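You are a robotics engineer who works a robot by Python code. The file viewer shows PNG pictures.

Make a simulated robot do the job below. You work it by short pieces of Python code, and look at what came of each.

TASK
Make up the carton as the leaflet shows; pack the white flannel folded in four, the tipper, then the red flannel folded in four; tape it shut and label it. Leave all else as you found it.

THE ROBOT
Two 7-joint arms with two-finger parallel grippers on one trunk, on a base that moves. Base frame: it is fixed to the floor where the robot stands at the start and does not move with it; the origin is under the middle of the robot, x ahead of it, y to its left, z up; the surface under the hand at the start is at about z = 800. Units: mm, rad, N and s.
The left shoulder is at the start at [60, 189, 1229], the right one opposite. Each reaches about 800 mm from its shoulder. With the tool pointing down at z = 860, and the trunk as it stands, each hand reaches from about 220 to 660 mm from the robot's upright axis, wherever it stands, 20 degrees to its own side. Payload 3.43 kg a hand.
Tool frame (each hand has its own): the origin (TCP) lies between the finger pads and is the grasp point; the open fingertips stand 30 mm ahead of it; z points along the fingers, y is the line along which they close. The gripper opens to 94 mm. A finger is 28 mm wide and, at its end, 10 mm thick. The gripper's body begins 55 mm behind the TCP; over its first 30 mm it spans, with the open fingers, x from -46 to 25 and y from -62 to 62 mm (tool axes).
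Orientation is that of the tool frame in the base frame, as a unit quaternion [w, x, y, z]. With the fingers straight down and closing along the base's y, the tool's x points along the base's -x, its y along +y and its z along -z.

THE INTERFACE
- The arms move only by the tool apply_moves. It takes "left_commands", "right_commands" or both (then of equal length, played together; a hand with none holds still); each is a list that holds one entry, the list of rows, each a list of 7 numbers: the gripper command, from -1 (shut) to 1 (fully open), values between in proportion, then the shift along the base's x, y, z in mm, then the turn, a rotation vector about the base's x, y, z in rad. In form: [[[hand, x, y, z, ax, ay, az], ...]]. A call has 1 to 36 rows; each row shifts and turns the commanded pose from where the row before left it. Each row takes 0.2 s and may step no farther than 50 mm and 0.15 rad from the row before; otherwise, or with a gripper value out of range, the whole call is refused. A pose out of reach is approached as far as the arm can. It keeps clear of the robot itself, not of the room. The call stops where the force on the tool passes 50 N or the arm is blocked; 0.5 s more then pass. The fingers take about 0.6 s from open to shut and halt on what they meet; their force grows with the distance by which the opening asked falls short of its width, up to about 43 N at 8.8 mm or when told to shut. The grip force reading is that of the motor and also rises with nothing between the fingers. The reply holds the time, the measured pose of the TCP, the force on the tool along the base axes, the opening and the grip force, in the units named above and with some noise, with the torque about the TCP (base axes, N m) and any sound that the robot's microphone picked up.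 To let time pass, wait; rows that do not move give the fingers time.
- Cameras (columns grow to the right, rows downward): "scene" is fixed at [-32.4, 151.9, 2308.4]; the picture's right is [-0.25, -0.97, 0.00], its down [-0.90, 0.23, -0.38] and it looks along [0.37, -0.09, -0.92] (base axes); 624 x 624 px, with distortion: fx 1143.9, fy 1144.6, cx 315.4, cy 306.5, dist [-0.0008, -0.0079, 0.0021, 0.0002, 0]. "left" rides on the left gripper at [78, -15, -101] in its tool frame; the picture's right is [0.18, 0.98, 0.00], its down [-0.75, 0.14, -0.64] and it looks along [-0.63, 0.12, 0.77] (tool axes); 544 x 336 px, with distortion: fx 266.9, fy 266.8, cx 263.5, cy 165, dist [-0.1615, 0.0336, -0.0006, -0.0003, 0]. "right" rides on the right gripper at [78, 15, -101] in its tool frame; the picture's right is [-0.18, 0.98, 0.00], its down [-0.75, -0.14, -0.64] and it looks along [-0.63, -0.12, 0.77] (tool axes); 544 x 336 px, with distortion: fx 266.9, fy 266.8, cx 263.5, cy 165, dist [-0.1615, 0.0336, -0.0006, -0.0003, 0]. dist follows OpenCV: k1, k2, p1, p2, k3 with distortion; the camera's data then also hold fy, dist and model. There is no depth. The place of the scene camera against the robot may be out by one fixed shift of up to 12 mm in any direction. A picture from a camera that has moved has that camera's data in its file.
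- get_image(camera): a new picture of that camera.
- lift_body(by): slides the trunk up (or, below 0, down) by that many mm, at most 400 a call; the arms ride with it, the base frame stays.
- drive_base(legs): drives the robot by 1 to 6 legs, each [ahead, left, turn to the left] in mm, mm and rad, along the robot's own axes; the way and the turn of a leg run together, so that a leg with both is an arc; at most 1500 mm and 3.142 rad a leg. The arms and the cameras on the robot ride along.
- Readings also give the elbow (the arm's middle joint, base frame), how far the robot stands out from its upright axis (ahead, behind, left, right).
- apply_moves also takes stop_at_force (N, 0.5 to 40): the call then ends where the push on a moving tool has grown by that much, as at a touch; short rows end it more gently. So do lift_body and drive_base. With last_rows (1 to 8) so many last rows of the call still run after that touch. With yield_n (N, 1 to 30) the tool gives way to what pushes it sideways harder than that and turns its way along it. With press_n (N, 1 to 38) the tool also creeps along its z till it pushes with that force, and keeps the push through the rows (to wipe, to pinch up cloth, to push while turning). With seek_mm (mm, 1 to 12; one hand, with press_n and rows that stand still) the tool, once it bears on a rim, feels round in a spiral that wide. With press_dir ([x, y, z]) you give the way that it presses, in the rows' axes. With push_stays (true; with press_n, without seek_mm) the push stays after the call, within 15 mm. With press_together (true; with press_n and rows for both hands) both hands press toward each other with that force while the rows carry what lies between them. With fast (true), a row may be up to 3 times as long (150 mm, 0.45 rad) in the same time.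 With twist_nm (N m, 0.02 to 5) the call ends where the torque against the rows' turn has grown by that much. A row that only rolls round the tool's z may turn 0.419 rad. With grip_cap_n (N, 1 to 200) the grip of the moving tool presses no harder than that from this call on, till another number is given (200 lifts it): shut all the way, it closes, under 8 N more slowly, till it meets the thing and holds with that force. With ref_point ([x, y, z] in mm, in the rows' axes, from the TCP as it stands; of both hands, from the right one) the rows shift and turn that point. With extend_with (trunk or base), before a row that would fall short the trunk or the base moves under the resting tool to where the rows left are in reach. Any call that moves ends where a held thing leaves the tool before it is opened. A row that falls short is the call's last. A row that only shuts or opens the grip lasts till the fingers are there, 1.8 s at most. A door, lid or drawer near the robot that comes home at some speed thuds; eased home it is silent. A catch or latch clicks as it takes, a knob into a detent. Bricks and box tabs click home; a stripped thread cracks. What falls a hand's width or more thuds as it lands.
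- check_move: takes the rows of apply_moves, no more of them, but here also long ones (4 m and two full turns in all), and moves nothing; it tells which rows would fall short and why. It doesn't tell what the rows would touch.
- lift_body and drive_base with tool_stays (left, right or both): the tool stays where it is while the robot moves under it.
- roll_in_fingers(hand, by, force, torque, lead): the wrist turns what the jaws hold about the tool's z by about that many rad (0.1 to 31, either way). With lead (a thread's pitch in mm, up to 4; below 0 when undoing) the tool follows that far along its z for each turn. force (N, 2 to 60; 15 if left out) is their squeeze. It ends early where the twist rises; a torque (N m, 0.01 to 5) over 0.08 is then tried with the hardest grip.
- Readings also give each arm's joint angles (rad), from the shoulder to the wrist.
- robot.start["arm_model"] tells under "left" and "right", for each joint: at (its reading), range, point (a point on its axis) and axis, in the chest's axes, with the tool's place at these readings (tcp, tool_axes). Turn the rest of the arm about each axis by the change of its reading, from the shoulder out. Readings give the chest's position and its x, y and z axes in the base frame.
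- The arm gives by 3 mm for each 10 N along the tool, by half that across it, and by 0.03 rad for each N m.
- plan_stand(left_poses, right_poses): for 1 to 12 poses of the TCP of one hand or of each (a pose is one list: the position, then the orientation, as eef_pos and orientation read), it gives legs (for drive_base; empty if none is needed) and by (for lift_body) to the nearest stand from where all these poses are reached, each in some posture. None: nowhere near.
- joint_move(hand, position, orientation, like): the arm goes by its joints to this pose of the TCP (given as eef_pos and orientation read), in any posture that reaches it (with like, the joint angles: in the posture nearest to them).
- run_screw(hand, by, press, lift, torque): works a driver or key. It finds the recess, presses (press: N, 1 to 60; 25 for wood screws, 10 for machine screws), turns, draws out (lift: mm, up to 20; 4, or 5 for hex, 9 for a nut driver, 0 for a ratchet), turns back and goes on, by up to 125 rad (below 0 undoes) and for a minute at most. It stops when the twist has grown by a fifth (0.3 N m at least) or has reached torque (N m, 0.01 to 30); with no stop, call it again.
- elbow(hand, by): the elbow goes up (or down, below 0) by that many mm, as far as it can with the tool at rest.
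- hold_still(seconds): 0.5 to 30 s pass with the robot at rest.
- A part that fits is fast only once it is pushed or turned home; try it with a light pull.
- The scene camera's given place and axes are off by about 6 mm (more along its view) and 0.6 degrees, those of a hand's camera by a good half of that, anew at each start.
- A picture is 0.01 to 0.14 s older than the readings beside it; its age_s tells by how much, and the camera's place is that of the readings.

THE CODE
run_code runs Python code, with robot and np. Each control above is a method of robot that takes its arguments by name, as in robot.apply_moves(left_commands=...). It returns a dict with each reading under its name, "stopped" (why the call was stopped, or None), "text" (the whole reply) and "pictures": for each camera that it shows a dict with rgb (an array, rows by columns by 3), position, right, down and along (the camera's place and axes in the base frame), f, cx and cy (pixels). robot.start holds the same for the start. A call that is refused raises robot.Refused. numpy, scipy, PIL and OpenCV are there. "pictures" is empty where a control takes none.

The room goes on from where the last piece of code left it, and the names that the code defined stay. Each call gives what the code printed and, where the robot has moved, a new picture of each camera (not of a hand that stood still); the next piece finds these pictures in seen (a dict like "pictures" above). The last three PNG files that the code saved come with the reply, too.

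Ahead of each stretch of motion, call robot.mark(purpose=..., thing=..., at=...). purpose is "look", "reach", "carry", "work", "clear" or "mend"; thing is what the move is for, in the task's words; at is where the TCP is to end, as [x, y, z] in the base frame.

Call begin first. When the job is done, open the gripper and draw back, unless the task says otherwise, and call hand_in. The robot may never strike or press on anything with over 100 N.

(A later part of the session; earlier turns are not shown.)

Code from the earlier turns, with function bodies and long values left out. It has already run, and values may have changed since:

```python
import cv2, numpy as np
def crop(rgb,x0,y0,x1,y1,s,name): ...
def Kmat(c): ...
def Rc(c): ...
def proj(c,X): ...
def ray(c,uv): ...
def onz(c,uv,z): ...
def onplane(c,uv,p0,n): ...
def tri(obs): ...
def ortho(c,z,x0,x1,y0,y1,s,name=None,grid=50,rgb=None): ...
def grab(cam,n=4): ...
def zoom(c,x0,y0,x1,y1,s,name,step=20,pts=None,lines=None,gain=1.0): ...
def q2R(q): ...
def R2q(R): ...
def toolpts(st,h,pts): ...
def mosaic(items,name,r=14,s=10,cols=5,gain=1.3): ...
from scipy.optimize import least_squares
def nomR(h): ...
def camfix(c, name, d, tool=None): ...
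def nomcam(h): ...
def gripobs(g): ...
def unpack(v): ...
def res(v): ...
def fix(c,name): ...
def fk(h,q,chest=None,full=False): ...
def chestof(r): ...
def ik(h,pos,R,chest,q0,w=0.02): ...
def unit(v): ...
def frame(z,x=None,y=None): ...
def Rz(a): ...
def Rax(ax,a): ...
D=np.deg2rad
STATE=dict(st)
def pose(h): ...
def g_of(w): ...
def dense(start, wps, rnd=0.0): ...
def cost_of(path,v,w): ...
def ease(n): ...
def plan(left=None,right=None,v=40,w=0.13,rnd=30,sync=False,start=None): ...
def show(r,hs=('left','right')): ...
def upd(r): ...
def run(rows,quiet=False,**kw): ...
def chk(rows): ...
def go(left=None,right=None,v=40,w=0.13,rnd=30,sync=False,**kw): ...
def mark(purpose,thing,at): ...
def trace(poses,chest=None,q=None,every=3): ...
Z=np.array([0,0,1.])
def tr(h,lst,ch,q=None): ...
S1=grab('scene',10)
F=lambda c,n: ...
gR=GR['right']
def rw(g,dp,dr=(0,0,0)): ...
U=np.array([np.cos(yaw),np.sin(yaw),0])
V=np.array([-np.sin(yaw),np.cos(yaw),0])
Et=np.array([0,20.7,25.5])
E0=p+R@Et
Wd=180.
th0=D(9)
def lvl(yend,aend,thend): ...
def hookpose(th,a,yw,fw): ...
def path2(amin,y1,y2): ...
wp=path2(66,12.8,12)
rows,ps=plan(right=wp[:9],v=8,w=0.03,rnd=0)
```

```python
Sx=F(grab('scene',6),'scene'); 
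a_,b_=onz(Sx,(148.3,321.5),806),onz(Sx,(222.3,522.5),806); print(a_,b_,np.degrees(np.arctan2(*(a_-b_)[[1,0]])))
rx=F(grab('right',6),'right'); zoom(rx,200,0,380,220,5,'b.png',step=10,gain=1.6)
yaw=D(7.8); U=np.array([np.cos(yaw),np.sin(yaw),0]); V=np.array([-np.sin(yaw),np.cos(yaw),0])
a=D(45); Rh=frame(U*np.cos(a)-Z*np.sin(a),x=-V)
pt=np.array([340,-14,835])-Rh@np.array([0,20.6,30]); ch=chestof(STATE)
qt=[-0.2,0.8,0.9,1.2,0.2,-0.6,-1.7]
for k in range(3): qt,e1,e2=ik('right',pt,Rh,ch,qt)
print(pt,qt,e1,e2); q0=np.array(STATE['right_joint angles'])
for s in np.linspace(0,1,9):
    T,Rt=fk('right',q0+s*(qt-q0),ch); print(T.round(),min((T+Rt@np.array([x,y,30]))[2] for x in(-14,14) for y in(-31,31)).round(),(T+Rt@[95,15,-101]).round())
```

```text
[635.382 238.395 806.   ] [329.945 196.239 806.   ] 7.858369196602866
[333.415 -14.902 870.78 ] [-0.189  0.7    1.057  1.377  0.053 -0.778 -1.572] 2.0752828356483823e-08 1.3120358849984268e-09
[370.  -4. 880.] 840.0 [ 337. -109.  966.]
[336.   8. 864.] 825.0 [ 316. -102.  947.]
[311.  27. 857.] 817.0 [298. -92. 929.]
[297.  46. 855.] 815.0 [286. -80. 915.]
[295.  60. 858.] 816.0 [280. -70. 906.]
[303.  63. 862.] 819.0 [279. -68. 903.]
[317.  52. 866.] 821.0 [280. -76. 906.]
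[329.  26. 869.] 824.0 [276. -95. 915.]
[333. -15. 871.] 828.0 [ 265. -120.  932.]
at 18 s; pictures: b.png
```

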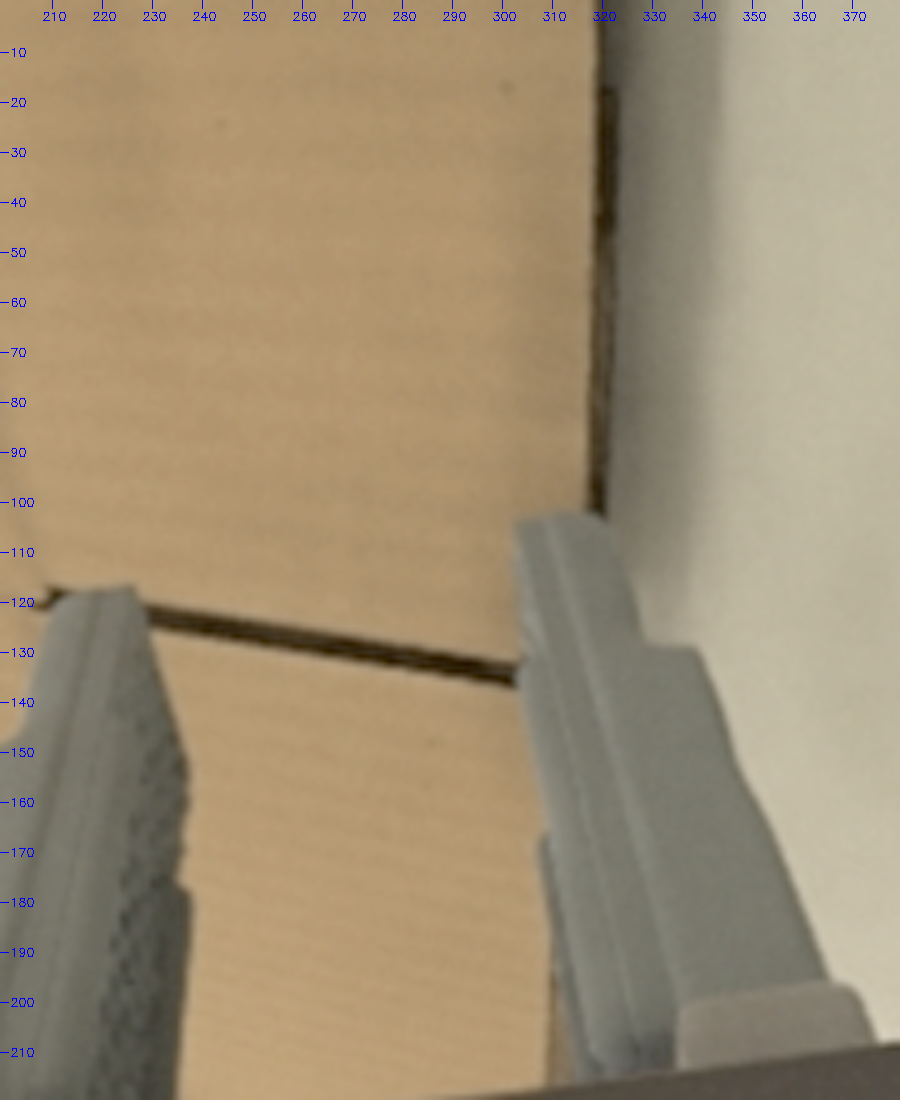

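```python
a=D(57); R57=frame(U*np.cos(a)-Z*np.sin(a),x=-V)
pt=np.array([345,-12,858])-R57@np.array([0,20.6,30])
qt=[-0.2,0.7,1.0,1.3,0.1,-0.4,-1.6]
for k in range(3): qt,e1,e2=ik('right',pt,R57,ch,qt)
print(pt,qt,min(min((T+Rt@np.array([x,y,30]))[2] for x in(-14,14) for y in(-31,31)) for T,Rt in [fk('right',q0+s*(qt-q0),ch) for s in np.linspace(0,1,9)]))
mark('mend','carton',pt)
r=upd(robot.joint_move(hand='right',position=pt.tolist(),orientation=R2q(R57),like=[float(x) for x in qt])); show(r,['right'])
Lt=np.array([0,20.6,30]); p1=np.array([341,-13,821])-Rh@Lt
if STATE['right_joint angles'][5]<-0.1 and abs(STATE['right_joint angles'][4])<1:
    mark('mend','carton',p1)
    go(right=[(p1,Rh,gR)],v=20)
    r=run({'right':[[gR,0,0,-2,0,0,0]]*10},stop_at_force=3)
    p,R=pose('right'); print('lead',p+R@Lt)
    rx=F(grab('right',6),'right'); zoom(rx,200,0,380,220,5,'b.png',step=10,gain=1.6)
```

```text
[345.929 -11.873 894.38 ] [-0.186  0.589  0.987  1.364  0.074 -0.375 -1.599] 833.9506738223968
t=21.1 stopped: None
  right [346.1 -11.4 895. ] z [ 0.54  0.08 -0.84] F [-0.1, -0.1, 0.2] T [0.02, 0.02, 0.0] open 41.2 0.0 q [-0.18, 0.27, 1.64, 0.76, 0.19, -0.11, -1.72]
t=22.4 stopped: None
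  right [334.2 -13.8 857.5] z [ 0.7   0.09 -0.71] F [-0.2, -0.1, 0.6] T [0.04, 0.06, 0.0] open 41.2 0.1 q [-0.19, 0.47, 1.61, 0.83, 0.08, -0.56, -1.6]
  > right joints allow a turn about the tool's z of: [4.538, -1.396]
t=24.5 stopped: stopped in row 8 (right hand): the force on the tool changed by as much as was asked; the commanded pose now lies on the row's line, as far along as the tool got
  right [334.  -13.5 845.6] z [ 0.7   0.09 -0.71] F [0.0, -0.1, 0.5] T [0.03, 0.05, 0.01] open 41.2 0.0 q [-0.19, 0.6, 1.48, 0.91, 0.08, -0.62, -1.59]
  > right joints allow a turn about the tool's z of: [4.538, -1.396]
  > stopped in row 8 (right hand): the force on the tool changed by as much as was asked; the commanded pose now lies on the row's line, as far along as the tool got
lead [340.469 -12.627 809.798]
at 24 s; pictures: scene, right, b.png
```

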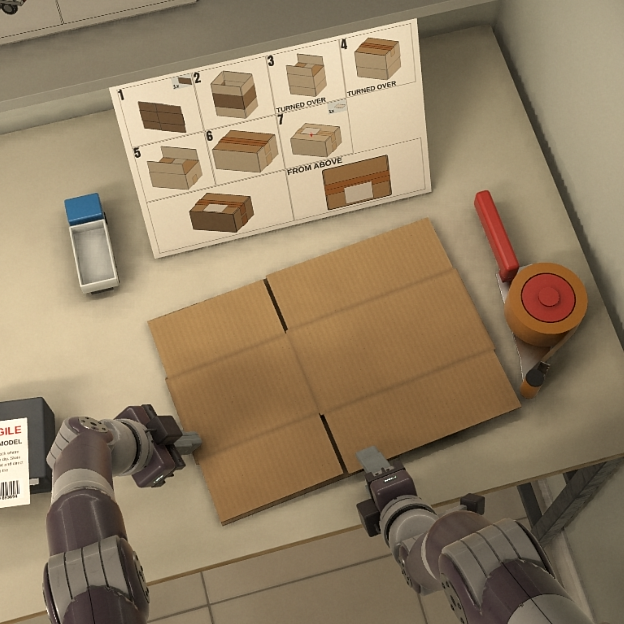

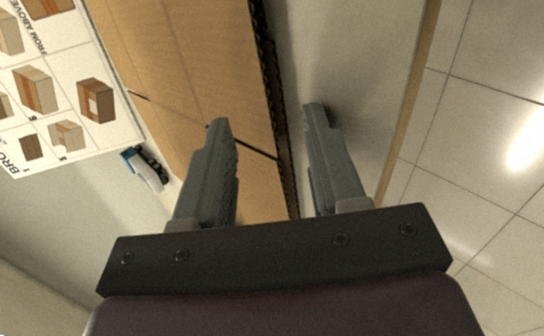

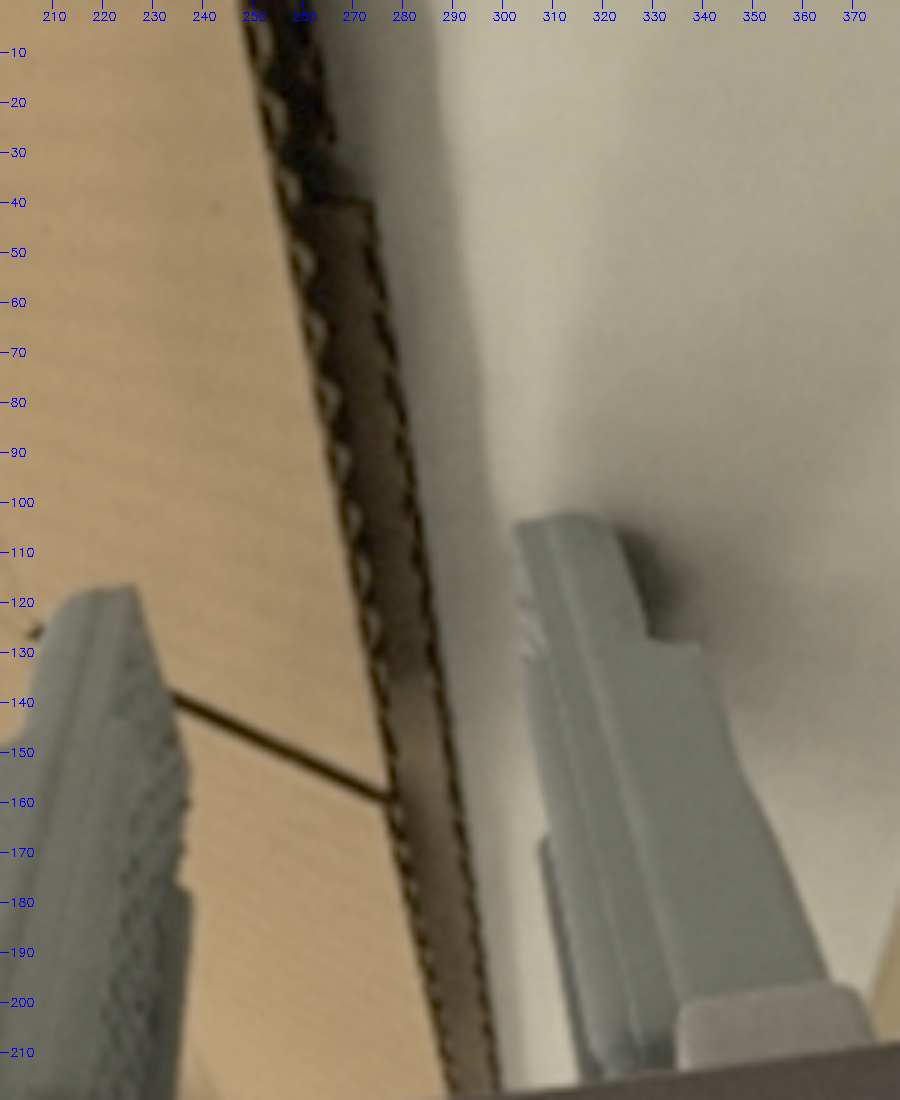

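```python
for zt in (802.7,804.8):
    a_=onz(rx,(284.5,100),zt); b_=onz(rx,(292.5,160),zt); print(zt,a_,b_)
    n=np.cross(b_-a_,Z); n=unit(n)
    print(' low top',onplane(rx,(281.3,100),a_,n),'up under',onplane(rx,(272,100),a_,n),'up top',onplane(rx,(268.3,100),a_,n), 'dist',(a_-(p+R@Lt))@U)
```

```text
802.7 [361.614 -16.856 802.7  ] [356.059  31.684 802.7  ]
 low top [361.764 -18.168 805.437] up under [362.18  -21.801 812.992] up top [362.337 -23.177 815.843] dist 20.37505188374801
804.8 [359.724 -18.608 804.8  ] [354.279  28.972 804.8  ]
 low top [359.871 -19.895 807.483] up under [360.278 -23.456 814.889] up top [360.433 -24.804 817.684] dist 18.264477643153423
at 24 s; pictures: none, as the robot has not moved
```

```python
mark('work','carton',p+24*U)
run({'right':[rw(gR,5*U+0.7*Z),rw(gR,9*U),rw(gR,6*U),rw(gR,3*U),rw(gR,1.5*U)]})
p,R=pose('right'); Et=np.array([0,20.6,25.5]); E0=p+R@Et; th0=D(2.5)
wp=[hookpose(2.5+s*(29-2.5),45+(3-45)*max(0,(s-0.1)/0.9),7.8,4.5*s**0.8) for s in np.linspace(0,1,13)[1:]]
rows,ps=plan(right=wp,v=10,w=0.06,rnd=0); c=chk(rows)
if 'every row' in c['text']:
    mark('work','carton',wp[-1][0]); run(rows)
    print(robot.hold_still(seconds=0.5)['right_force'])
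```

```text
t=25.6 stopped: None
  right [357.6 -10.6 845.7] z [ 0.7   0.09 -0.71] F [-0.9, 0.1, 0.5] T [0.02, 0.07, -0.03] open 41.5 0.7 q [-0.19, 0.66, 1.41, 0.86, 0.07, -0.56, -1.59]
  > right joints allow a turn about the tool's z of: [4.538, -1.396]
14 rows: every row is in reach
t=28.7 stopped: None
  right [338.5   9.2 914.5] z [ 0.99  0.13 -0.05] F [-0.4, -0.7, 0.5] T [-0.06, 0.27, -0.16] open 41.5 0.4 q [-0.3, 0.86, 1.47, 0.85, 0.17, -1.55, -1.57]
  > right joints allow a turn about the tool's z of: [4.538, -1.396]
[-0.4, -0.6, 0.4]
at 29 s; pictures: scene, right
```

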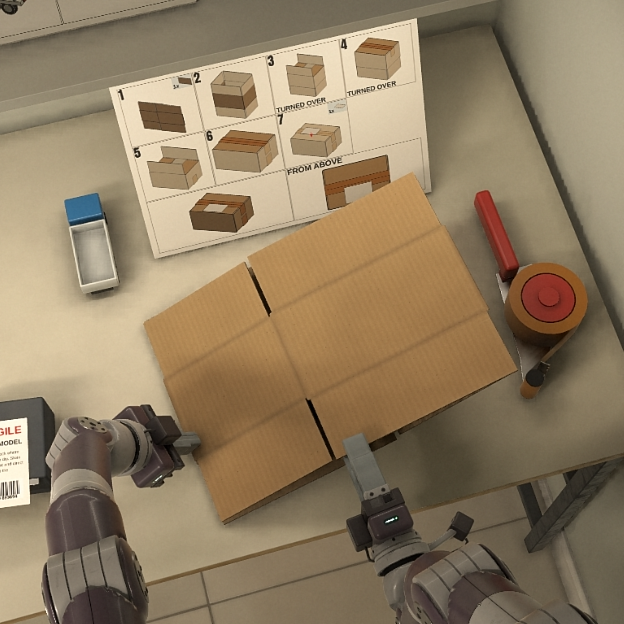

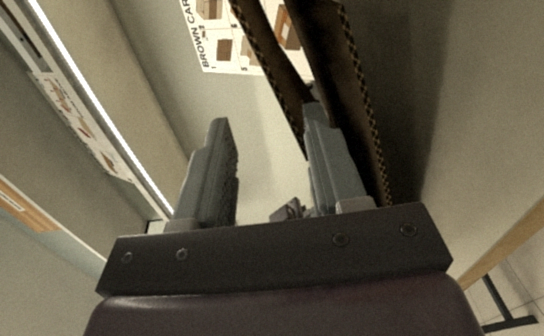

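```python
R5=F(grab('right',6),'right'); S5=F(grab('scene',6),'scene'); L5=F(grab('left',6),'left')
zoom(R5,200,0,420,230,5,'b.png',step=10,gain=2.0)
zoom(L5,0,0,544,336,2.5,'a.png',step=20,gain=1.4)
zoom(S5,130,160,540,540,3,'c.png',step=20,gain=1.3)
```

```text
at 29 s; pictures: b.png, a.png, c.png
```

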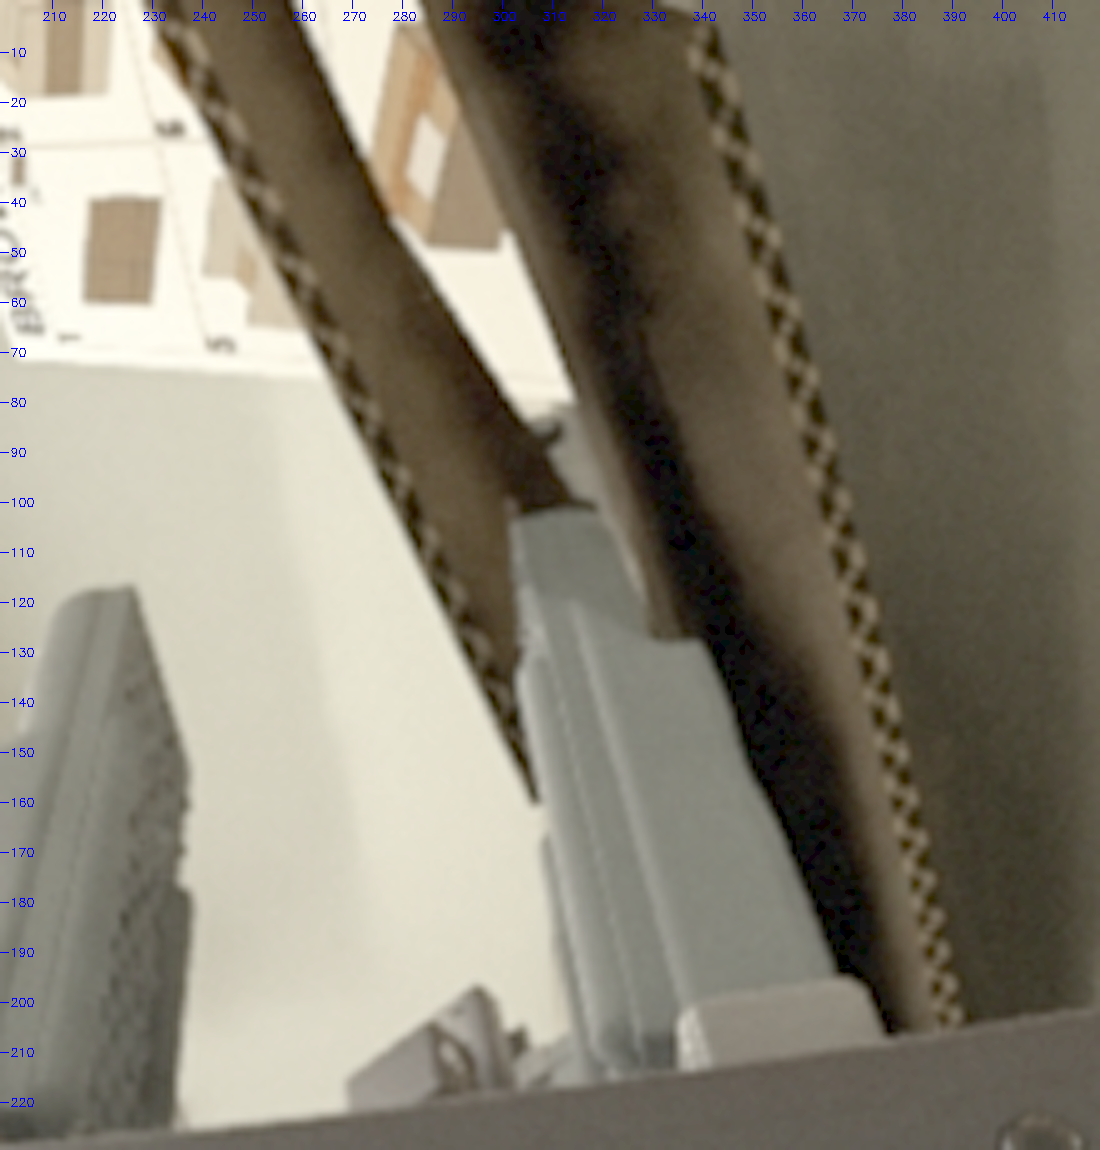

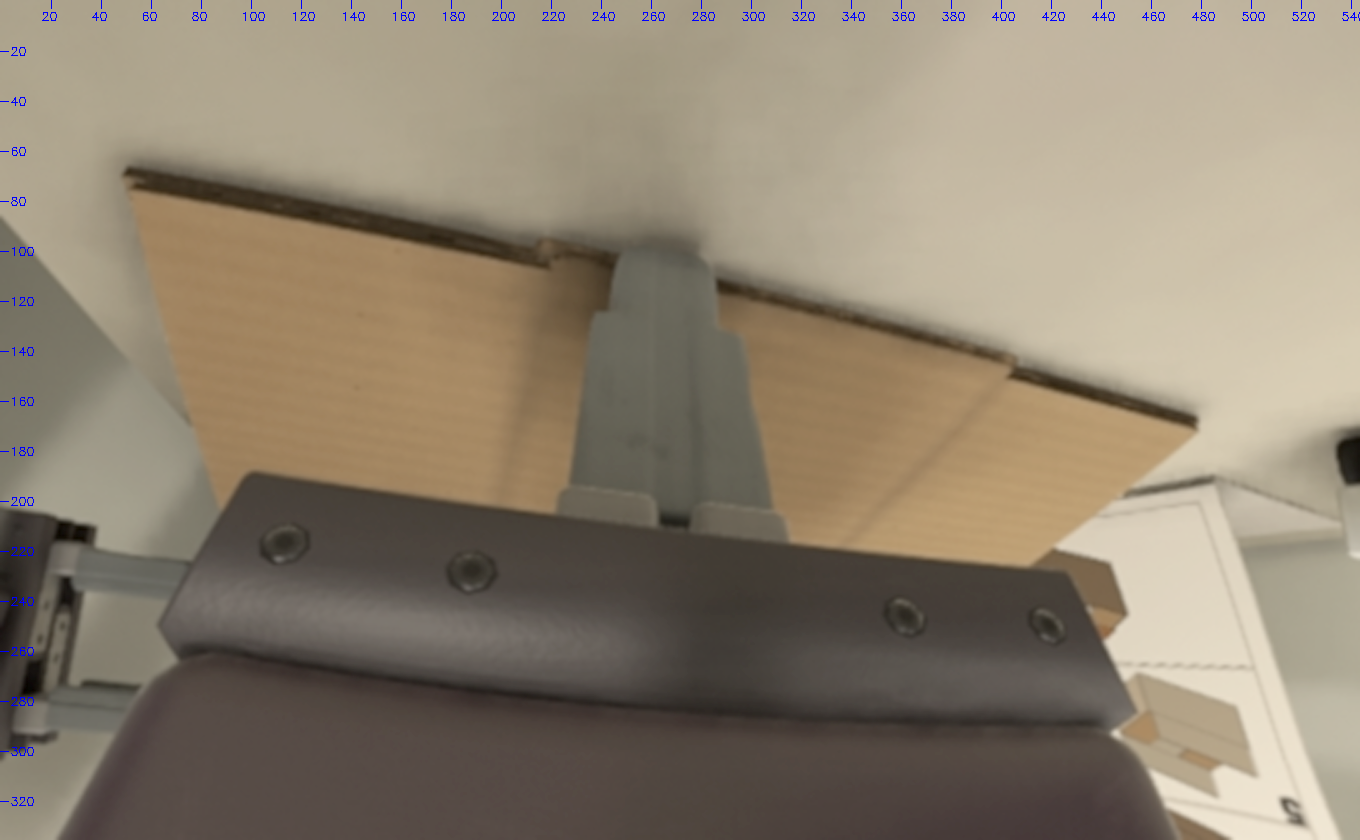

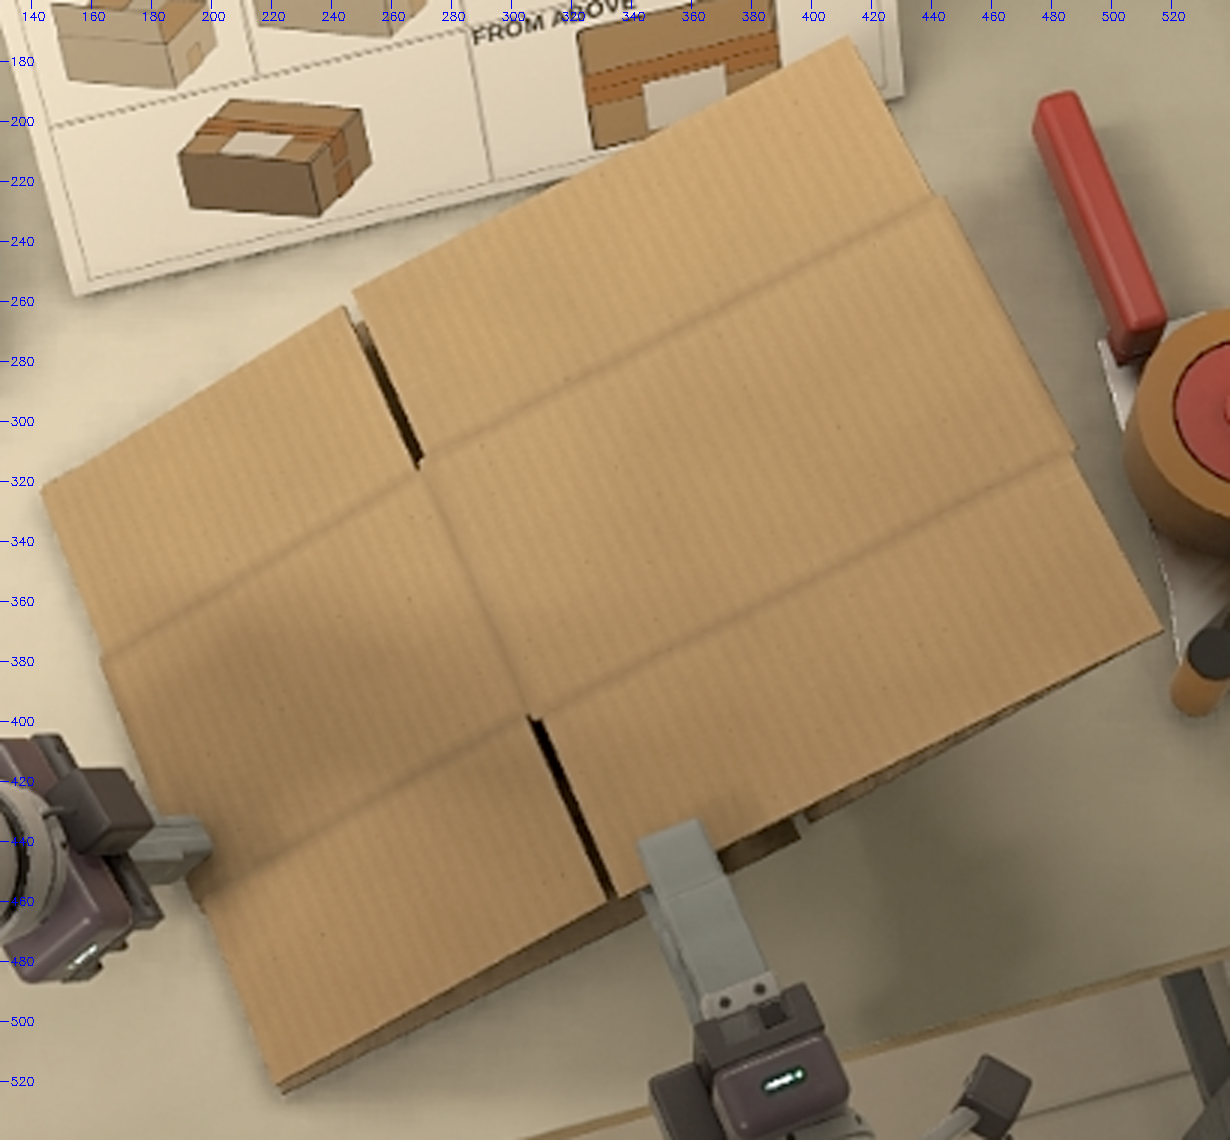

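```python
def flatpts(O,yw,phi,th,dm):
    L,W,Fl,Fs,sl=dm; t_=3
    u=np.array([np.cos(yw),np.sin(yw),0]); v=np.array([np.sin(yw),-np.cos(yw),0])
    w=v*np.cos(phi)+Z*np.sin(phi); n=-v*np.sin(phi)+Z*np.cos(phi)
    w2=v*np.cos(phi+th)+Z*np.sin(phi+th); n2=-v*np.sin(phi+th)+Z*np.cos(phi+th)
    Dp=O+W*w2
    return np.array([O+sl*w2+t_*n2-Fs*u,O+sl*w2+t_*n2+Fs*u,O+(W-sl)*w2+t_*n2-Fs*u,O+(W-sl)*w2+t_*n2+Fs*u,Dp+sl*w+t_*n-Fl*u,Dp+sl*w+t_*n+Fl*u,Dp+(L-sl)*w+t_*n-Fl*u,Dp+(L-sl)*w+t_*n+Fl*u,O+(L-sl)*w-Fl*u])
o1=np.array([(218,523.5),(153.3,320.5),(342.3,479.5),(271,282.5),(347,481),(275,279),(523.5,421),(438.5,226.5),(399,465)])
o5=np.array([(221.5,521.5),(143.5,322.5),(331.5,459.5),(245,261.5),(335.5,458.5),(247.5,256.5),(517,370),(412.5,171.5),(396.5,439)])
Sc=F(S1,'scene')
def rf(v):
    dm=v[:5]
    return np.concatenate([(proj(Sc,flatpts(np.array([v[5],v[6],803]),v[7],0,D(2.4),dm))-o1).ravel(),(proj(Sc,flatpts(np.array([v[8],v[9],803]),v[10],v[11],v[12],dm))-o5).ravel()])
s=least_squares(rf,[256,182,156,153,3,482,220,0.1,482,220,0.15,0.3,0.2],x_scale='jac'); print(s.x,np.degrees(s.x[[7,10,11,12]])); print(rf(s.x).round(1))
zoom(R5,0,0,544,336,2.5,'b.png',pts=flatpts(np.array([s.x[8],s.x[9],803]),s.x[10],s.x[11],s.x[12],s.x[:5]),gain=1.6)
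print(flatpts(np.array([s.x[8],s.x[9],803]),s.x[10],s.x[11],s.x[12],s.x[:5]).round(1)); p,R=pose('right'); print(p+R@Lt)
```

```text
[259.594 180.317 155.741 152.74    2.759 481.717 219.234   0.09  483.084 221.871   0.157   0.263   0.189] [ 5.157  9.023 15.075 10.815]
[-0.6  0.3  0.7  0.5  0.2  0.3 -0.1 -0.5  0.2 -0.5 -1.  -0.   0.  -0.5  0.8  0.6 -0.2 -0.1 -0.  -0.9  0.5  0.6  0.2  0.  -0.9 -1.   1.2  1.  -0.5  0.1  0.
  1.   0.1 -0.  -0.6 -0.8]
[[ 332.4  196.8  806.9]
 [ 634.1  244.7  806.9]
 [ 357.1   41.5  883.2]
 [ 658.8   89.4  883.2]
 [ 355.    35.4  885.3]
 [ 662.6   84.2  885.3]
 [ 393.5 -206.9  951.4]
 [ 701.1 -158.1  951.4]
 [ 368.2  -47.5  869.8]]
[367.118  12.942 892.333]
at 29 s; pictures: b.png
```

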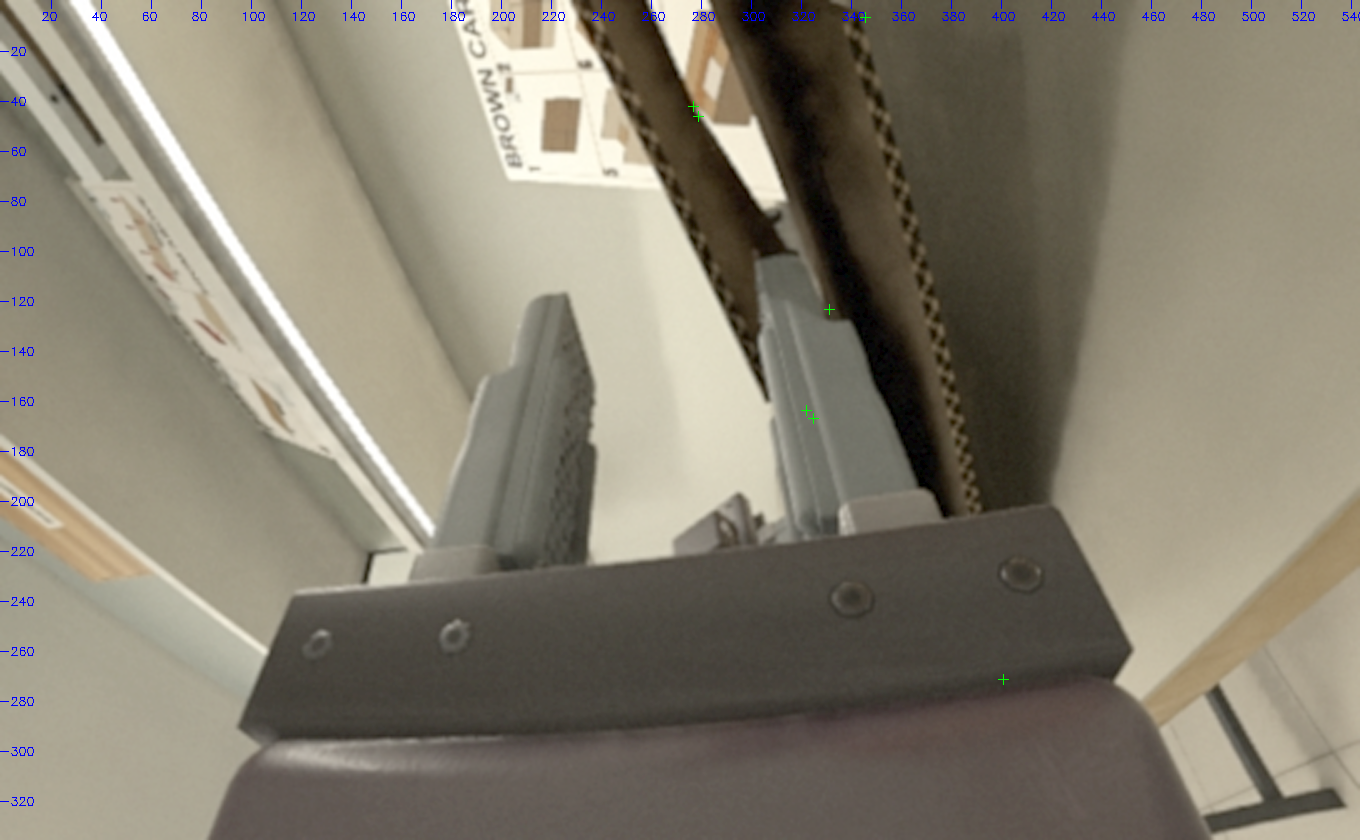

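```python
yaw=D(9.0); U=np.array([np.cos(yaw),np.sin(yaw),0]); V=np.array([-np.sin(yaw),np.cos(yaw),0])
p,R=pose('right'); Rg=frame(U,x=-V)
p2=p+48*U-2*V+[0,0,-12.5]
mark('reach','carton',p2)
go(right=[(p+15*U-V+[0,0,-1.5],Rg,gR),(p2,Rg,g_of(18))],v=10,rnd=0)
R5=F(grab('right',4),'right'); zoom(R5,160,0,420,230,4,'b.png',step=10,gain=2.0)
```

```text
t=30.6 stopped: None
  right [386.   14.2 901.6] z [0.99 0.16 0.  ] F [-1.8, 0.0, 0.2] T [-0.04, 0.27, -0.11] open 18.0 0.7 q [-0.25, 1.05, 1.31, 0.69, 0.09, -1.48, -1.58]
  > right joints allow a turn about the tool's z of: [4.538, -1.396]
at 31 s; pictures: scene, right, b.png
```

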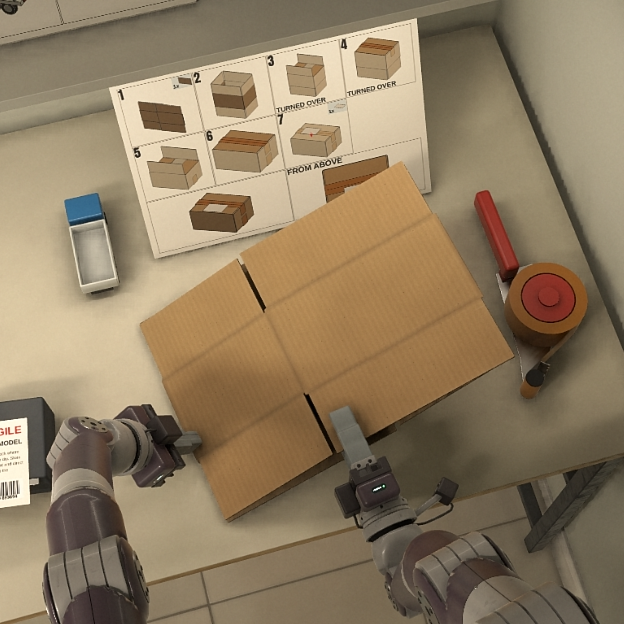

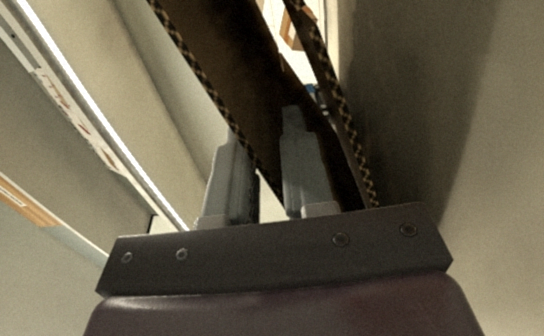

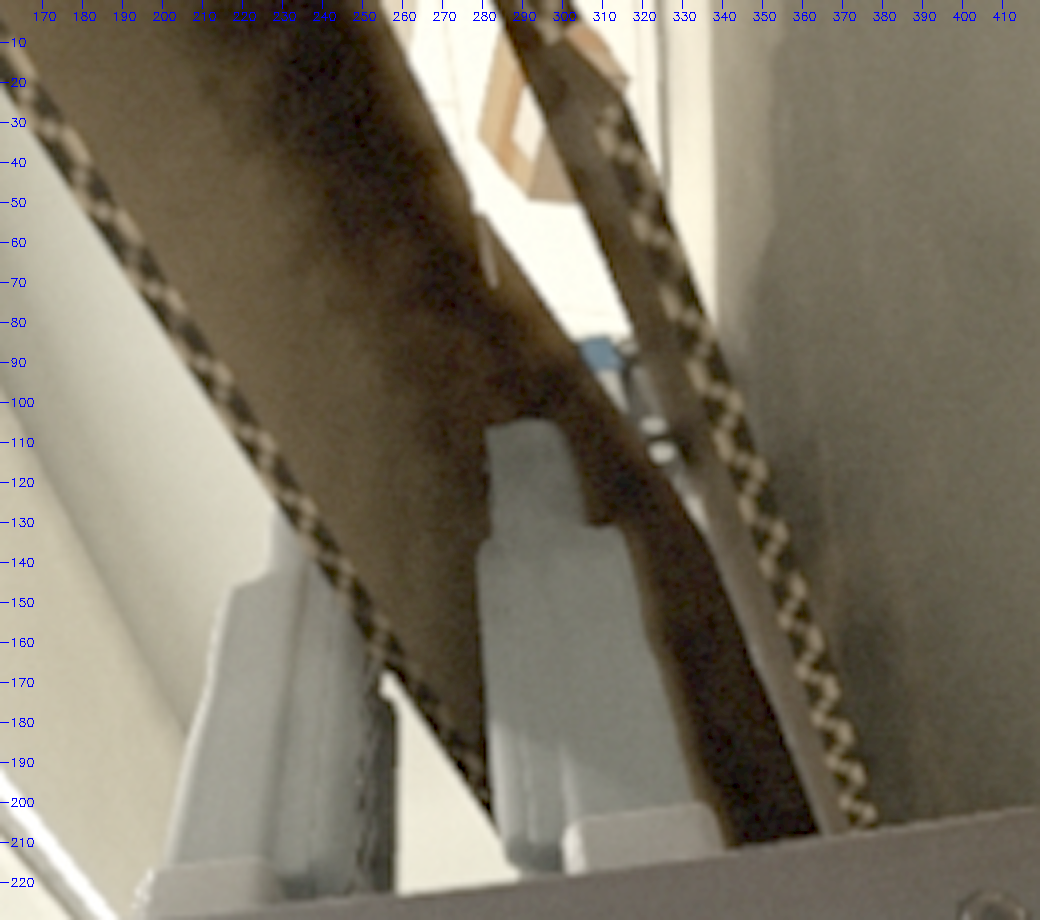

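```python
def fitflat(S,o,x0):
    dm=[259.6,180.3,155.7,152.7,2.8]
    idx=[i for i in range(9) if o[i] is not None]; oo=np.array([o[i] for i in idx])
    f=lambda v:(proj(S,flatpts(np.array([v[0],v[1],803]),v[2],v[3],v[4],dm))[idx]-oo).ravel()
    s=least_squares(f,x0,x_scale='jac'); print(s.x[:2],np.degrees(s.x[2:]),f(s.x).round(1)); return s.x
r=robot.hold_still(seconds=0.5); print(r['right_force'],r['right_torque'],r['left_force'])
p,R=pose('right'); mark('work','carton',p)
r=run({'right':[rw(-1,[0,0,-1.5]),rw(-1,[0,0,-1.5]),rw(-1,[0,0,0]),rw(-1,[0,0,0]),rw(-1,[0,0,0])]},grip_cap_n=25); show(r,['left'])
```

```text
[-1.7, 0.3, 0.2] [-0.05, 0.29, -0.12] [2.2, 1.4, 10.3]
t=32.2 stopped: None
  right [386.7  14.9 898. ] z [ 0.99  0.17 -0.  ] F [-1.5, 1.2, 1.8] T [-0.27, 0.4, -0.05] open 7.5 25.1 q [-0.24, 1.07, 1.3, 0.68, 0.08, -1.47, -1.58]
  > right joints allow a turn about the tool's z of: [4.538, -1.396]
t=32.2 stopped: None
  left [437.5 226.2 829.8] z [ 0.16 -0.51 -0.84] F [2.2, -0.4, 11.5] T [-0.37, 0.14, -0.11] open 0.0 32.9 q [0.09, 1.32, 0.53, 0.58, 0.86, 0.76, -2.01]
  > right joints allow a turn about the tool's z of: [4.538, -1.396]
at 32 s; pictures: scene, right
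```

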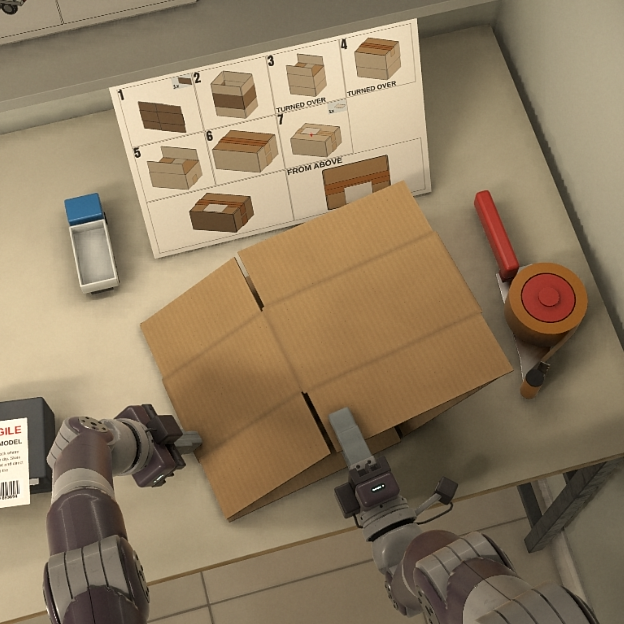

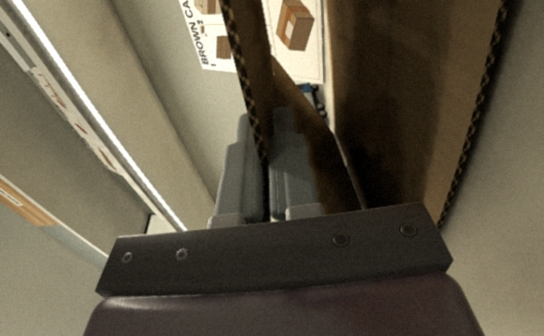

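```python
r=upd(robot.hold_still(seconds=0.5)); show(r)
S6=F(grab('scene',6),'scene'); zoom(S6,130,160,540,540,3,'c.png',step=20,gain=1.3)
R6=F(grab('right',4),'right'); zoom(R6,160,0,420,230,4,'b.png',step=10,gain=2.0)
x=fitflat(S6,[(228.5,519.5),(140,324),(330.5,453),(237,257),(335,451.5),(240,252),(512.5,370),(402.5,181),(401,440)],[483,222,0.18,0.15,0.35])
```

```text
t=32.7 stopped: None
  left [437.5 226.2 829.8] z [ 0.17 -0.52 -0.84] F [2.0, -0.5, 11.1] T [-0.37, 0.1, -0.09] open 0.0 33.6 q [0.09, 1.32, 0.53, 0.58, 0.86, 0.76, -2.01]
  right [386.8  14.9 897.9] z [ 0.99  0.17 -0.01] F [-1.2, 1.8, 1.7] T [-0.26, 0.42, -0.07] open 7.5 25.0 q [-0.24, 1.07, 1.3, 0.68, 0.08, -1.47, -1.58]
[482.967 220.37 ] [11.348  1.048 28.649] [-1.7 -1.   0.8  0.6  0.7 -0.5 -2.1 -0.5  2.   0.5 -1.6  0.3  0.3  0.2  1.7 -0.1 -0.   0.2]
at 33 s; pictures: scene, c.png, b.png
```

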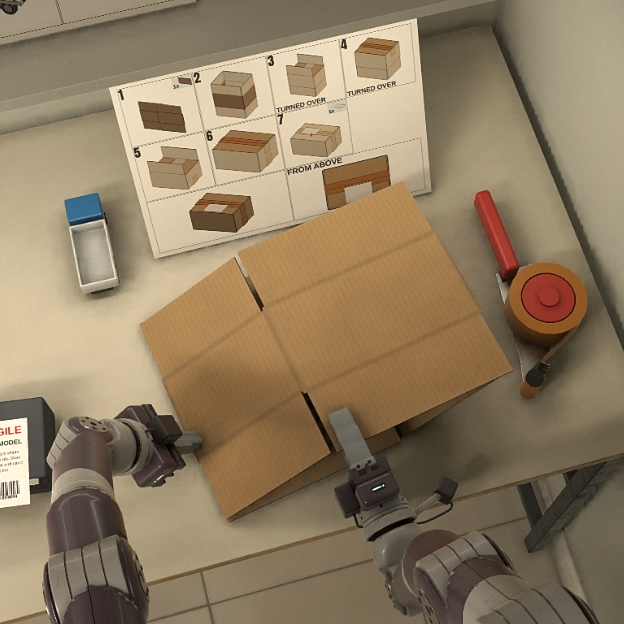

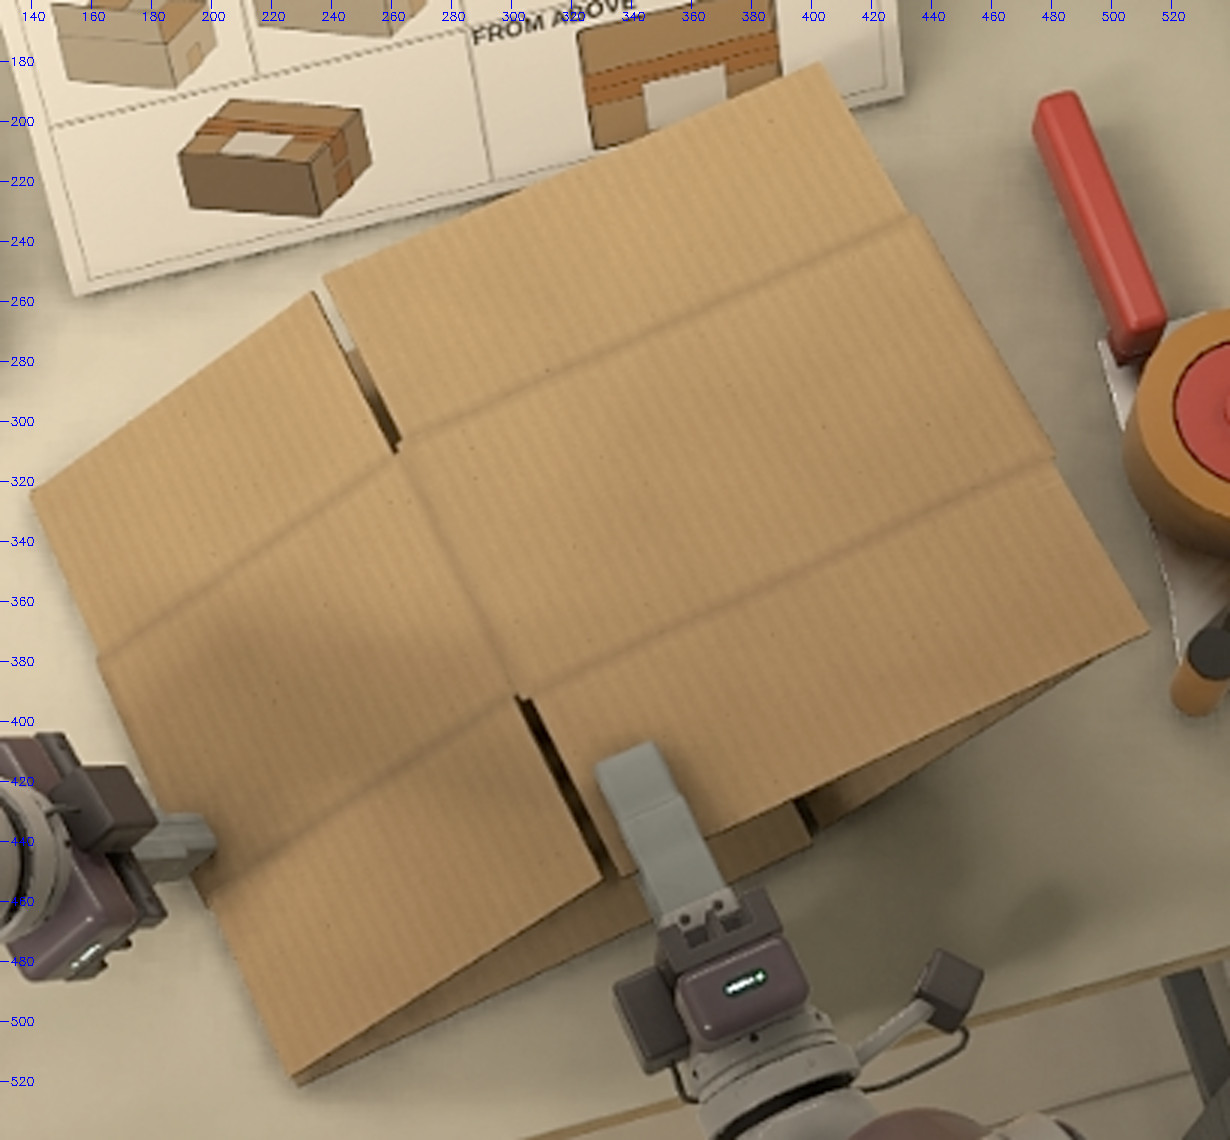

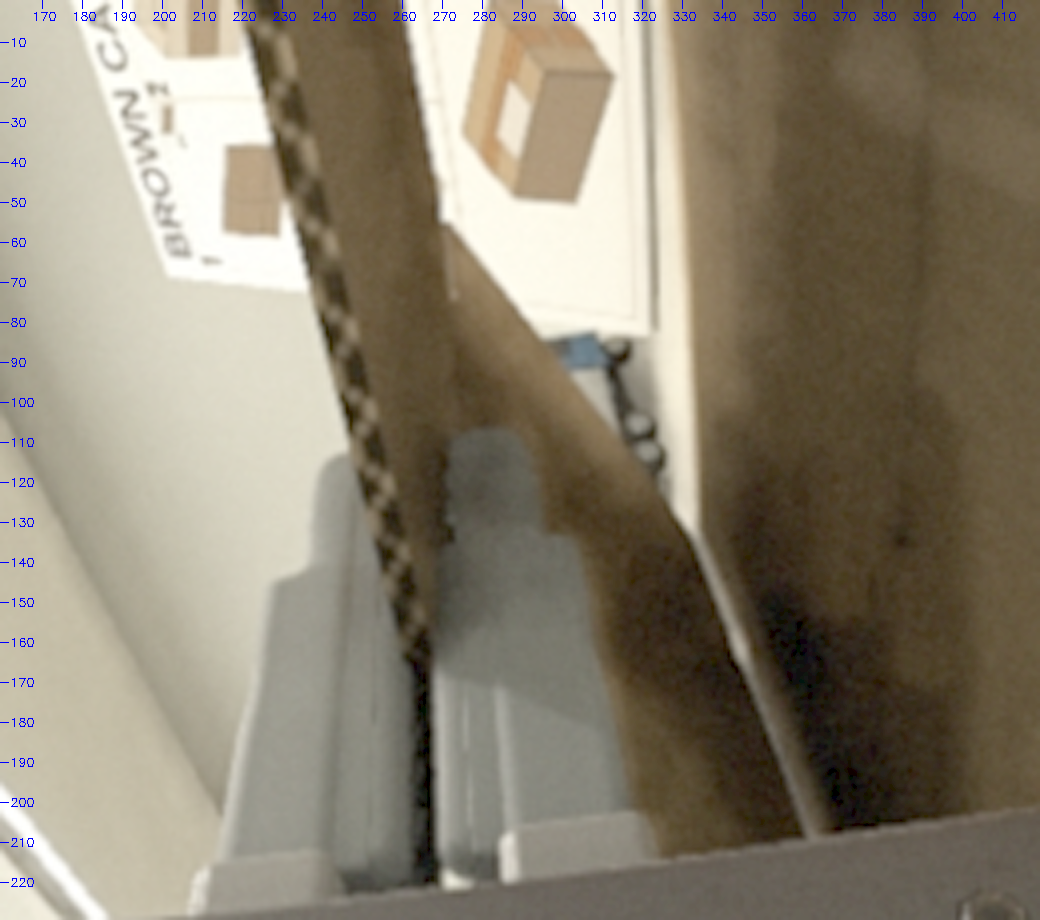

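```python
yaw=D(11.2); U=np.array([np.cos(yaw),np.sin(yaw),0]); V=np.array([-np.sin(yaw),np.cos(yaw),0])
G0,RG0=pose('right'); PL0,RL0=pose('left'); th0=D(29.7)
def wc(th): return (14.5*np.cos(th)-3)/np.sin(th)
def arc(thd):
    th=D(thd); ret=max(0,wc(D(33))-wc(th)-1.0)
    return (PL0+0.4*ret*V+[0,0,2.0],RL0,-1),(G0+Wd*((np.cos(th0)-np.cos(th))*V+(np.sin(th)-np.sin(th0))*Z)-0.6*ret*V+[0,0,0.5],RG0,-1)
A_=[arc(x) for x in np.linspace(33,60,8)]
rows,ps=plan(left=[x[0] for x in A_],right=[x[1] for x in A_],v=14,sync=True); c=chk(rows)
mark('work','carton',A_[-1][1][0]); r=run(rows)
```

```text
8 rows: every row is in reach
t=34.8 stopped: None
  left [435.8 231.5 828.3] z [ 0.16 -0.51 -0.84] F [1.7, 2.1, 3.5] T [-0.22, 0.15, -0.1] open 0.0 32.9 q [0.09, 1.32, 0.54, 0.59, 0.86, 0.77, -2.01]
  right [375.1  73.8 966.7] z [ 0.99  0.16 -0.01] F [-1.8, -0.5, -0.8] T [-0.21, 0.45, 0.0] open 7.5 24.6 q [-0.45, 0.73, 1.39, 0.88, 0.29, -1.44, -1.62]
  > left joints allow a turn about the tool's z of: [1.047, -5.061]
  > right joints allow a turn about the tool's z of: [4.538, -1.396]
at 35 s; pictures: scene, right, left
```

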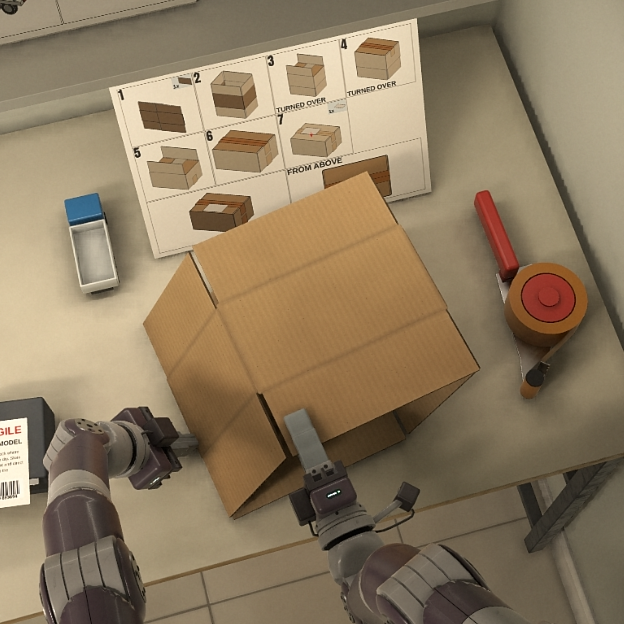

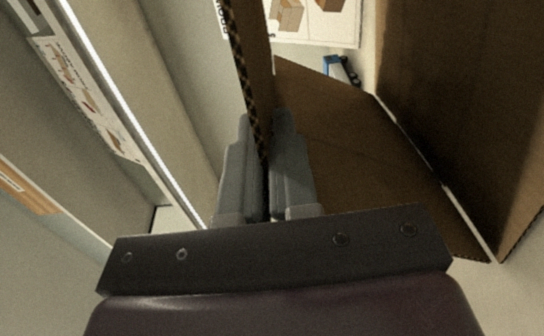

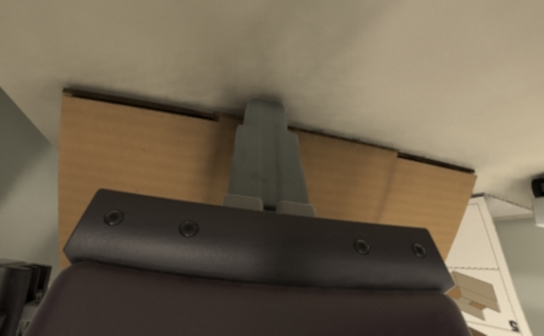

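```python
PL1,RL1=pose('left'); G1,RG1=pose('right'); ct=np.array([-14,0,30.]); C1=PL1+RL1@ct; print(C1)
th1=D(60)
def wc2(th,zc): return (zc*np.cos(th)-3)/np.sin(th)
def arc2(thd,ex):
    th=D(thd); zc=12.5+6*ex/10; ret=wc2(th1,12.5)-wc2(th,zc)
    Rl=Rax(U,-D(ex))@RL1
    return (C1+0.2*ret*V+[0,0,1.5+0.45*ex]-Rl@ct,Rl,-1),(G1+Wd*((np.cos(th1)-np.cos(th))*V+(np.sin(th)-np.sin(th1))*Z)-0.8*ret*V,RG1,-1)
A_=[arc2(x,min(10,(x-60)/3.5)) for x in np.linspace(64,108,12)]
print(A_[-1][0][1][:,2],A_[-1][0][0],A_[-1][0][0]+A_[-1][0][1]@[78,-15,-101],A_[-1][1][0])
rows,ps=plan(left=[x[0] for x in A_],right=[x[1] for x in A_],v=18,sync=True); c=chk(rows)
if 'every row' in c['text']:
    mark('work','carton',A_[-1][1][0]); r=run(rows)
```

```text
[444.23  204.908 810.473]
[ 0.189 -0.647 -0.739] [434.779 236.658 829.215] [383.088 352.139 851.625] [348.822 206.512 982.006]
9 rows: every row is in reach
t=37.0 stopped: None
  left [434.  236.6 826.9] z [ 0.19 -0.64 -0.74] F [1.5, 3.1, -0.8] T [-0.16, 0.19, -0.2] open 0.0 33.6 q [0.16, 1.4, 0.54, 0.51, 1.02, 0.9, -2.16]
  right [349.2 206.6 981.7] z [0.99 0.15 0.  ] F [-0.7, -0.9, 2.1] T [-0.11, 0.27, -0.31] open 7.2 24.0 q [-0.83, 0.83, 1.22, 0.8, 0.7, -1.34, -1.76]
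  > left joints allow a turn about the tool's z of: [0.873, -5.236]
  > right joints allow a turn about the tool's z of: [4.887, -1.222]
at 37 s; pictures: scene, right, left
```

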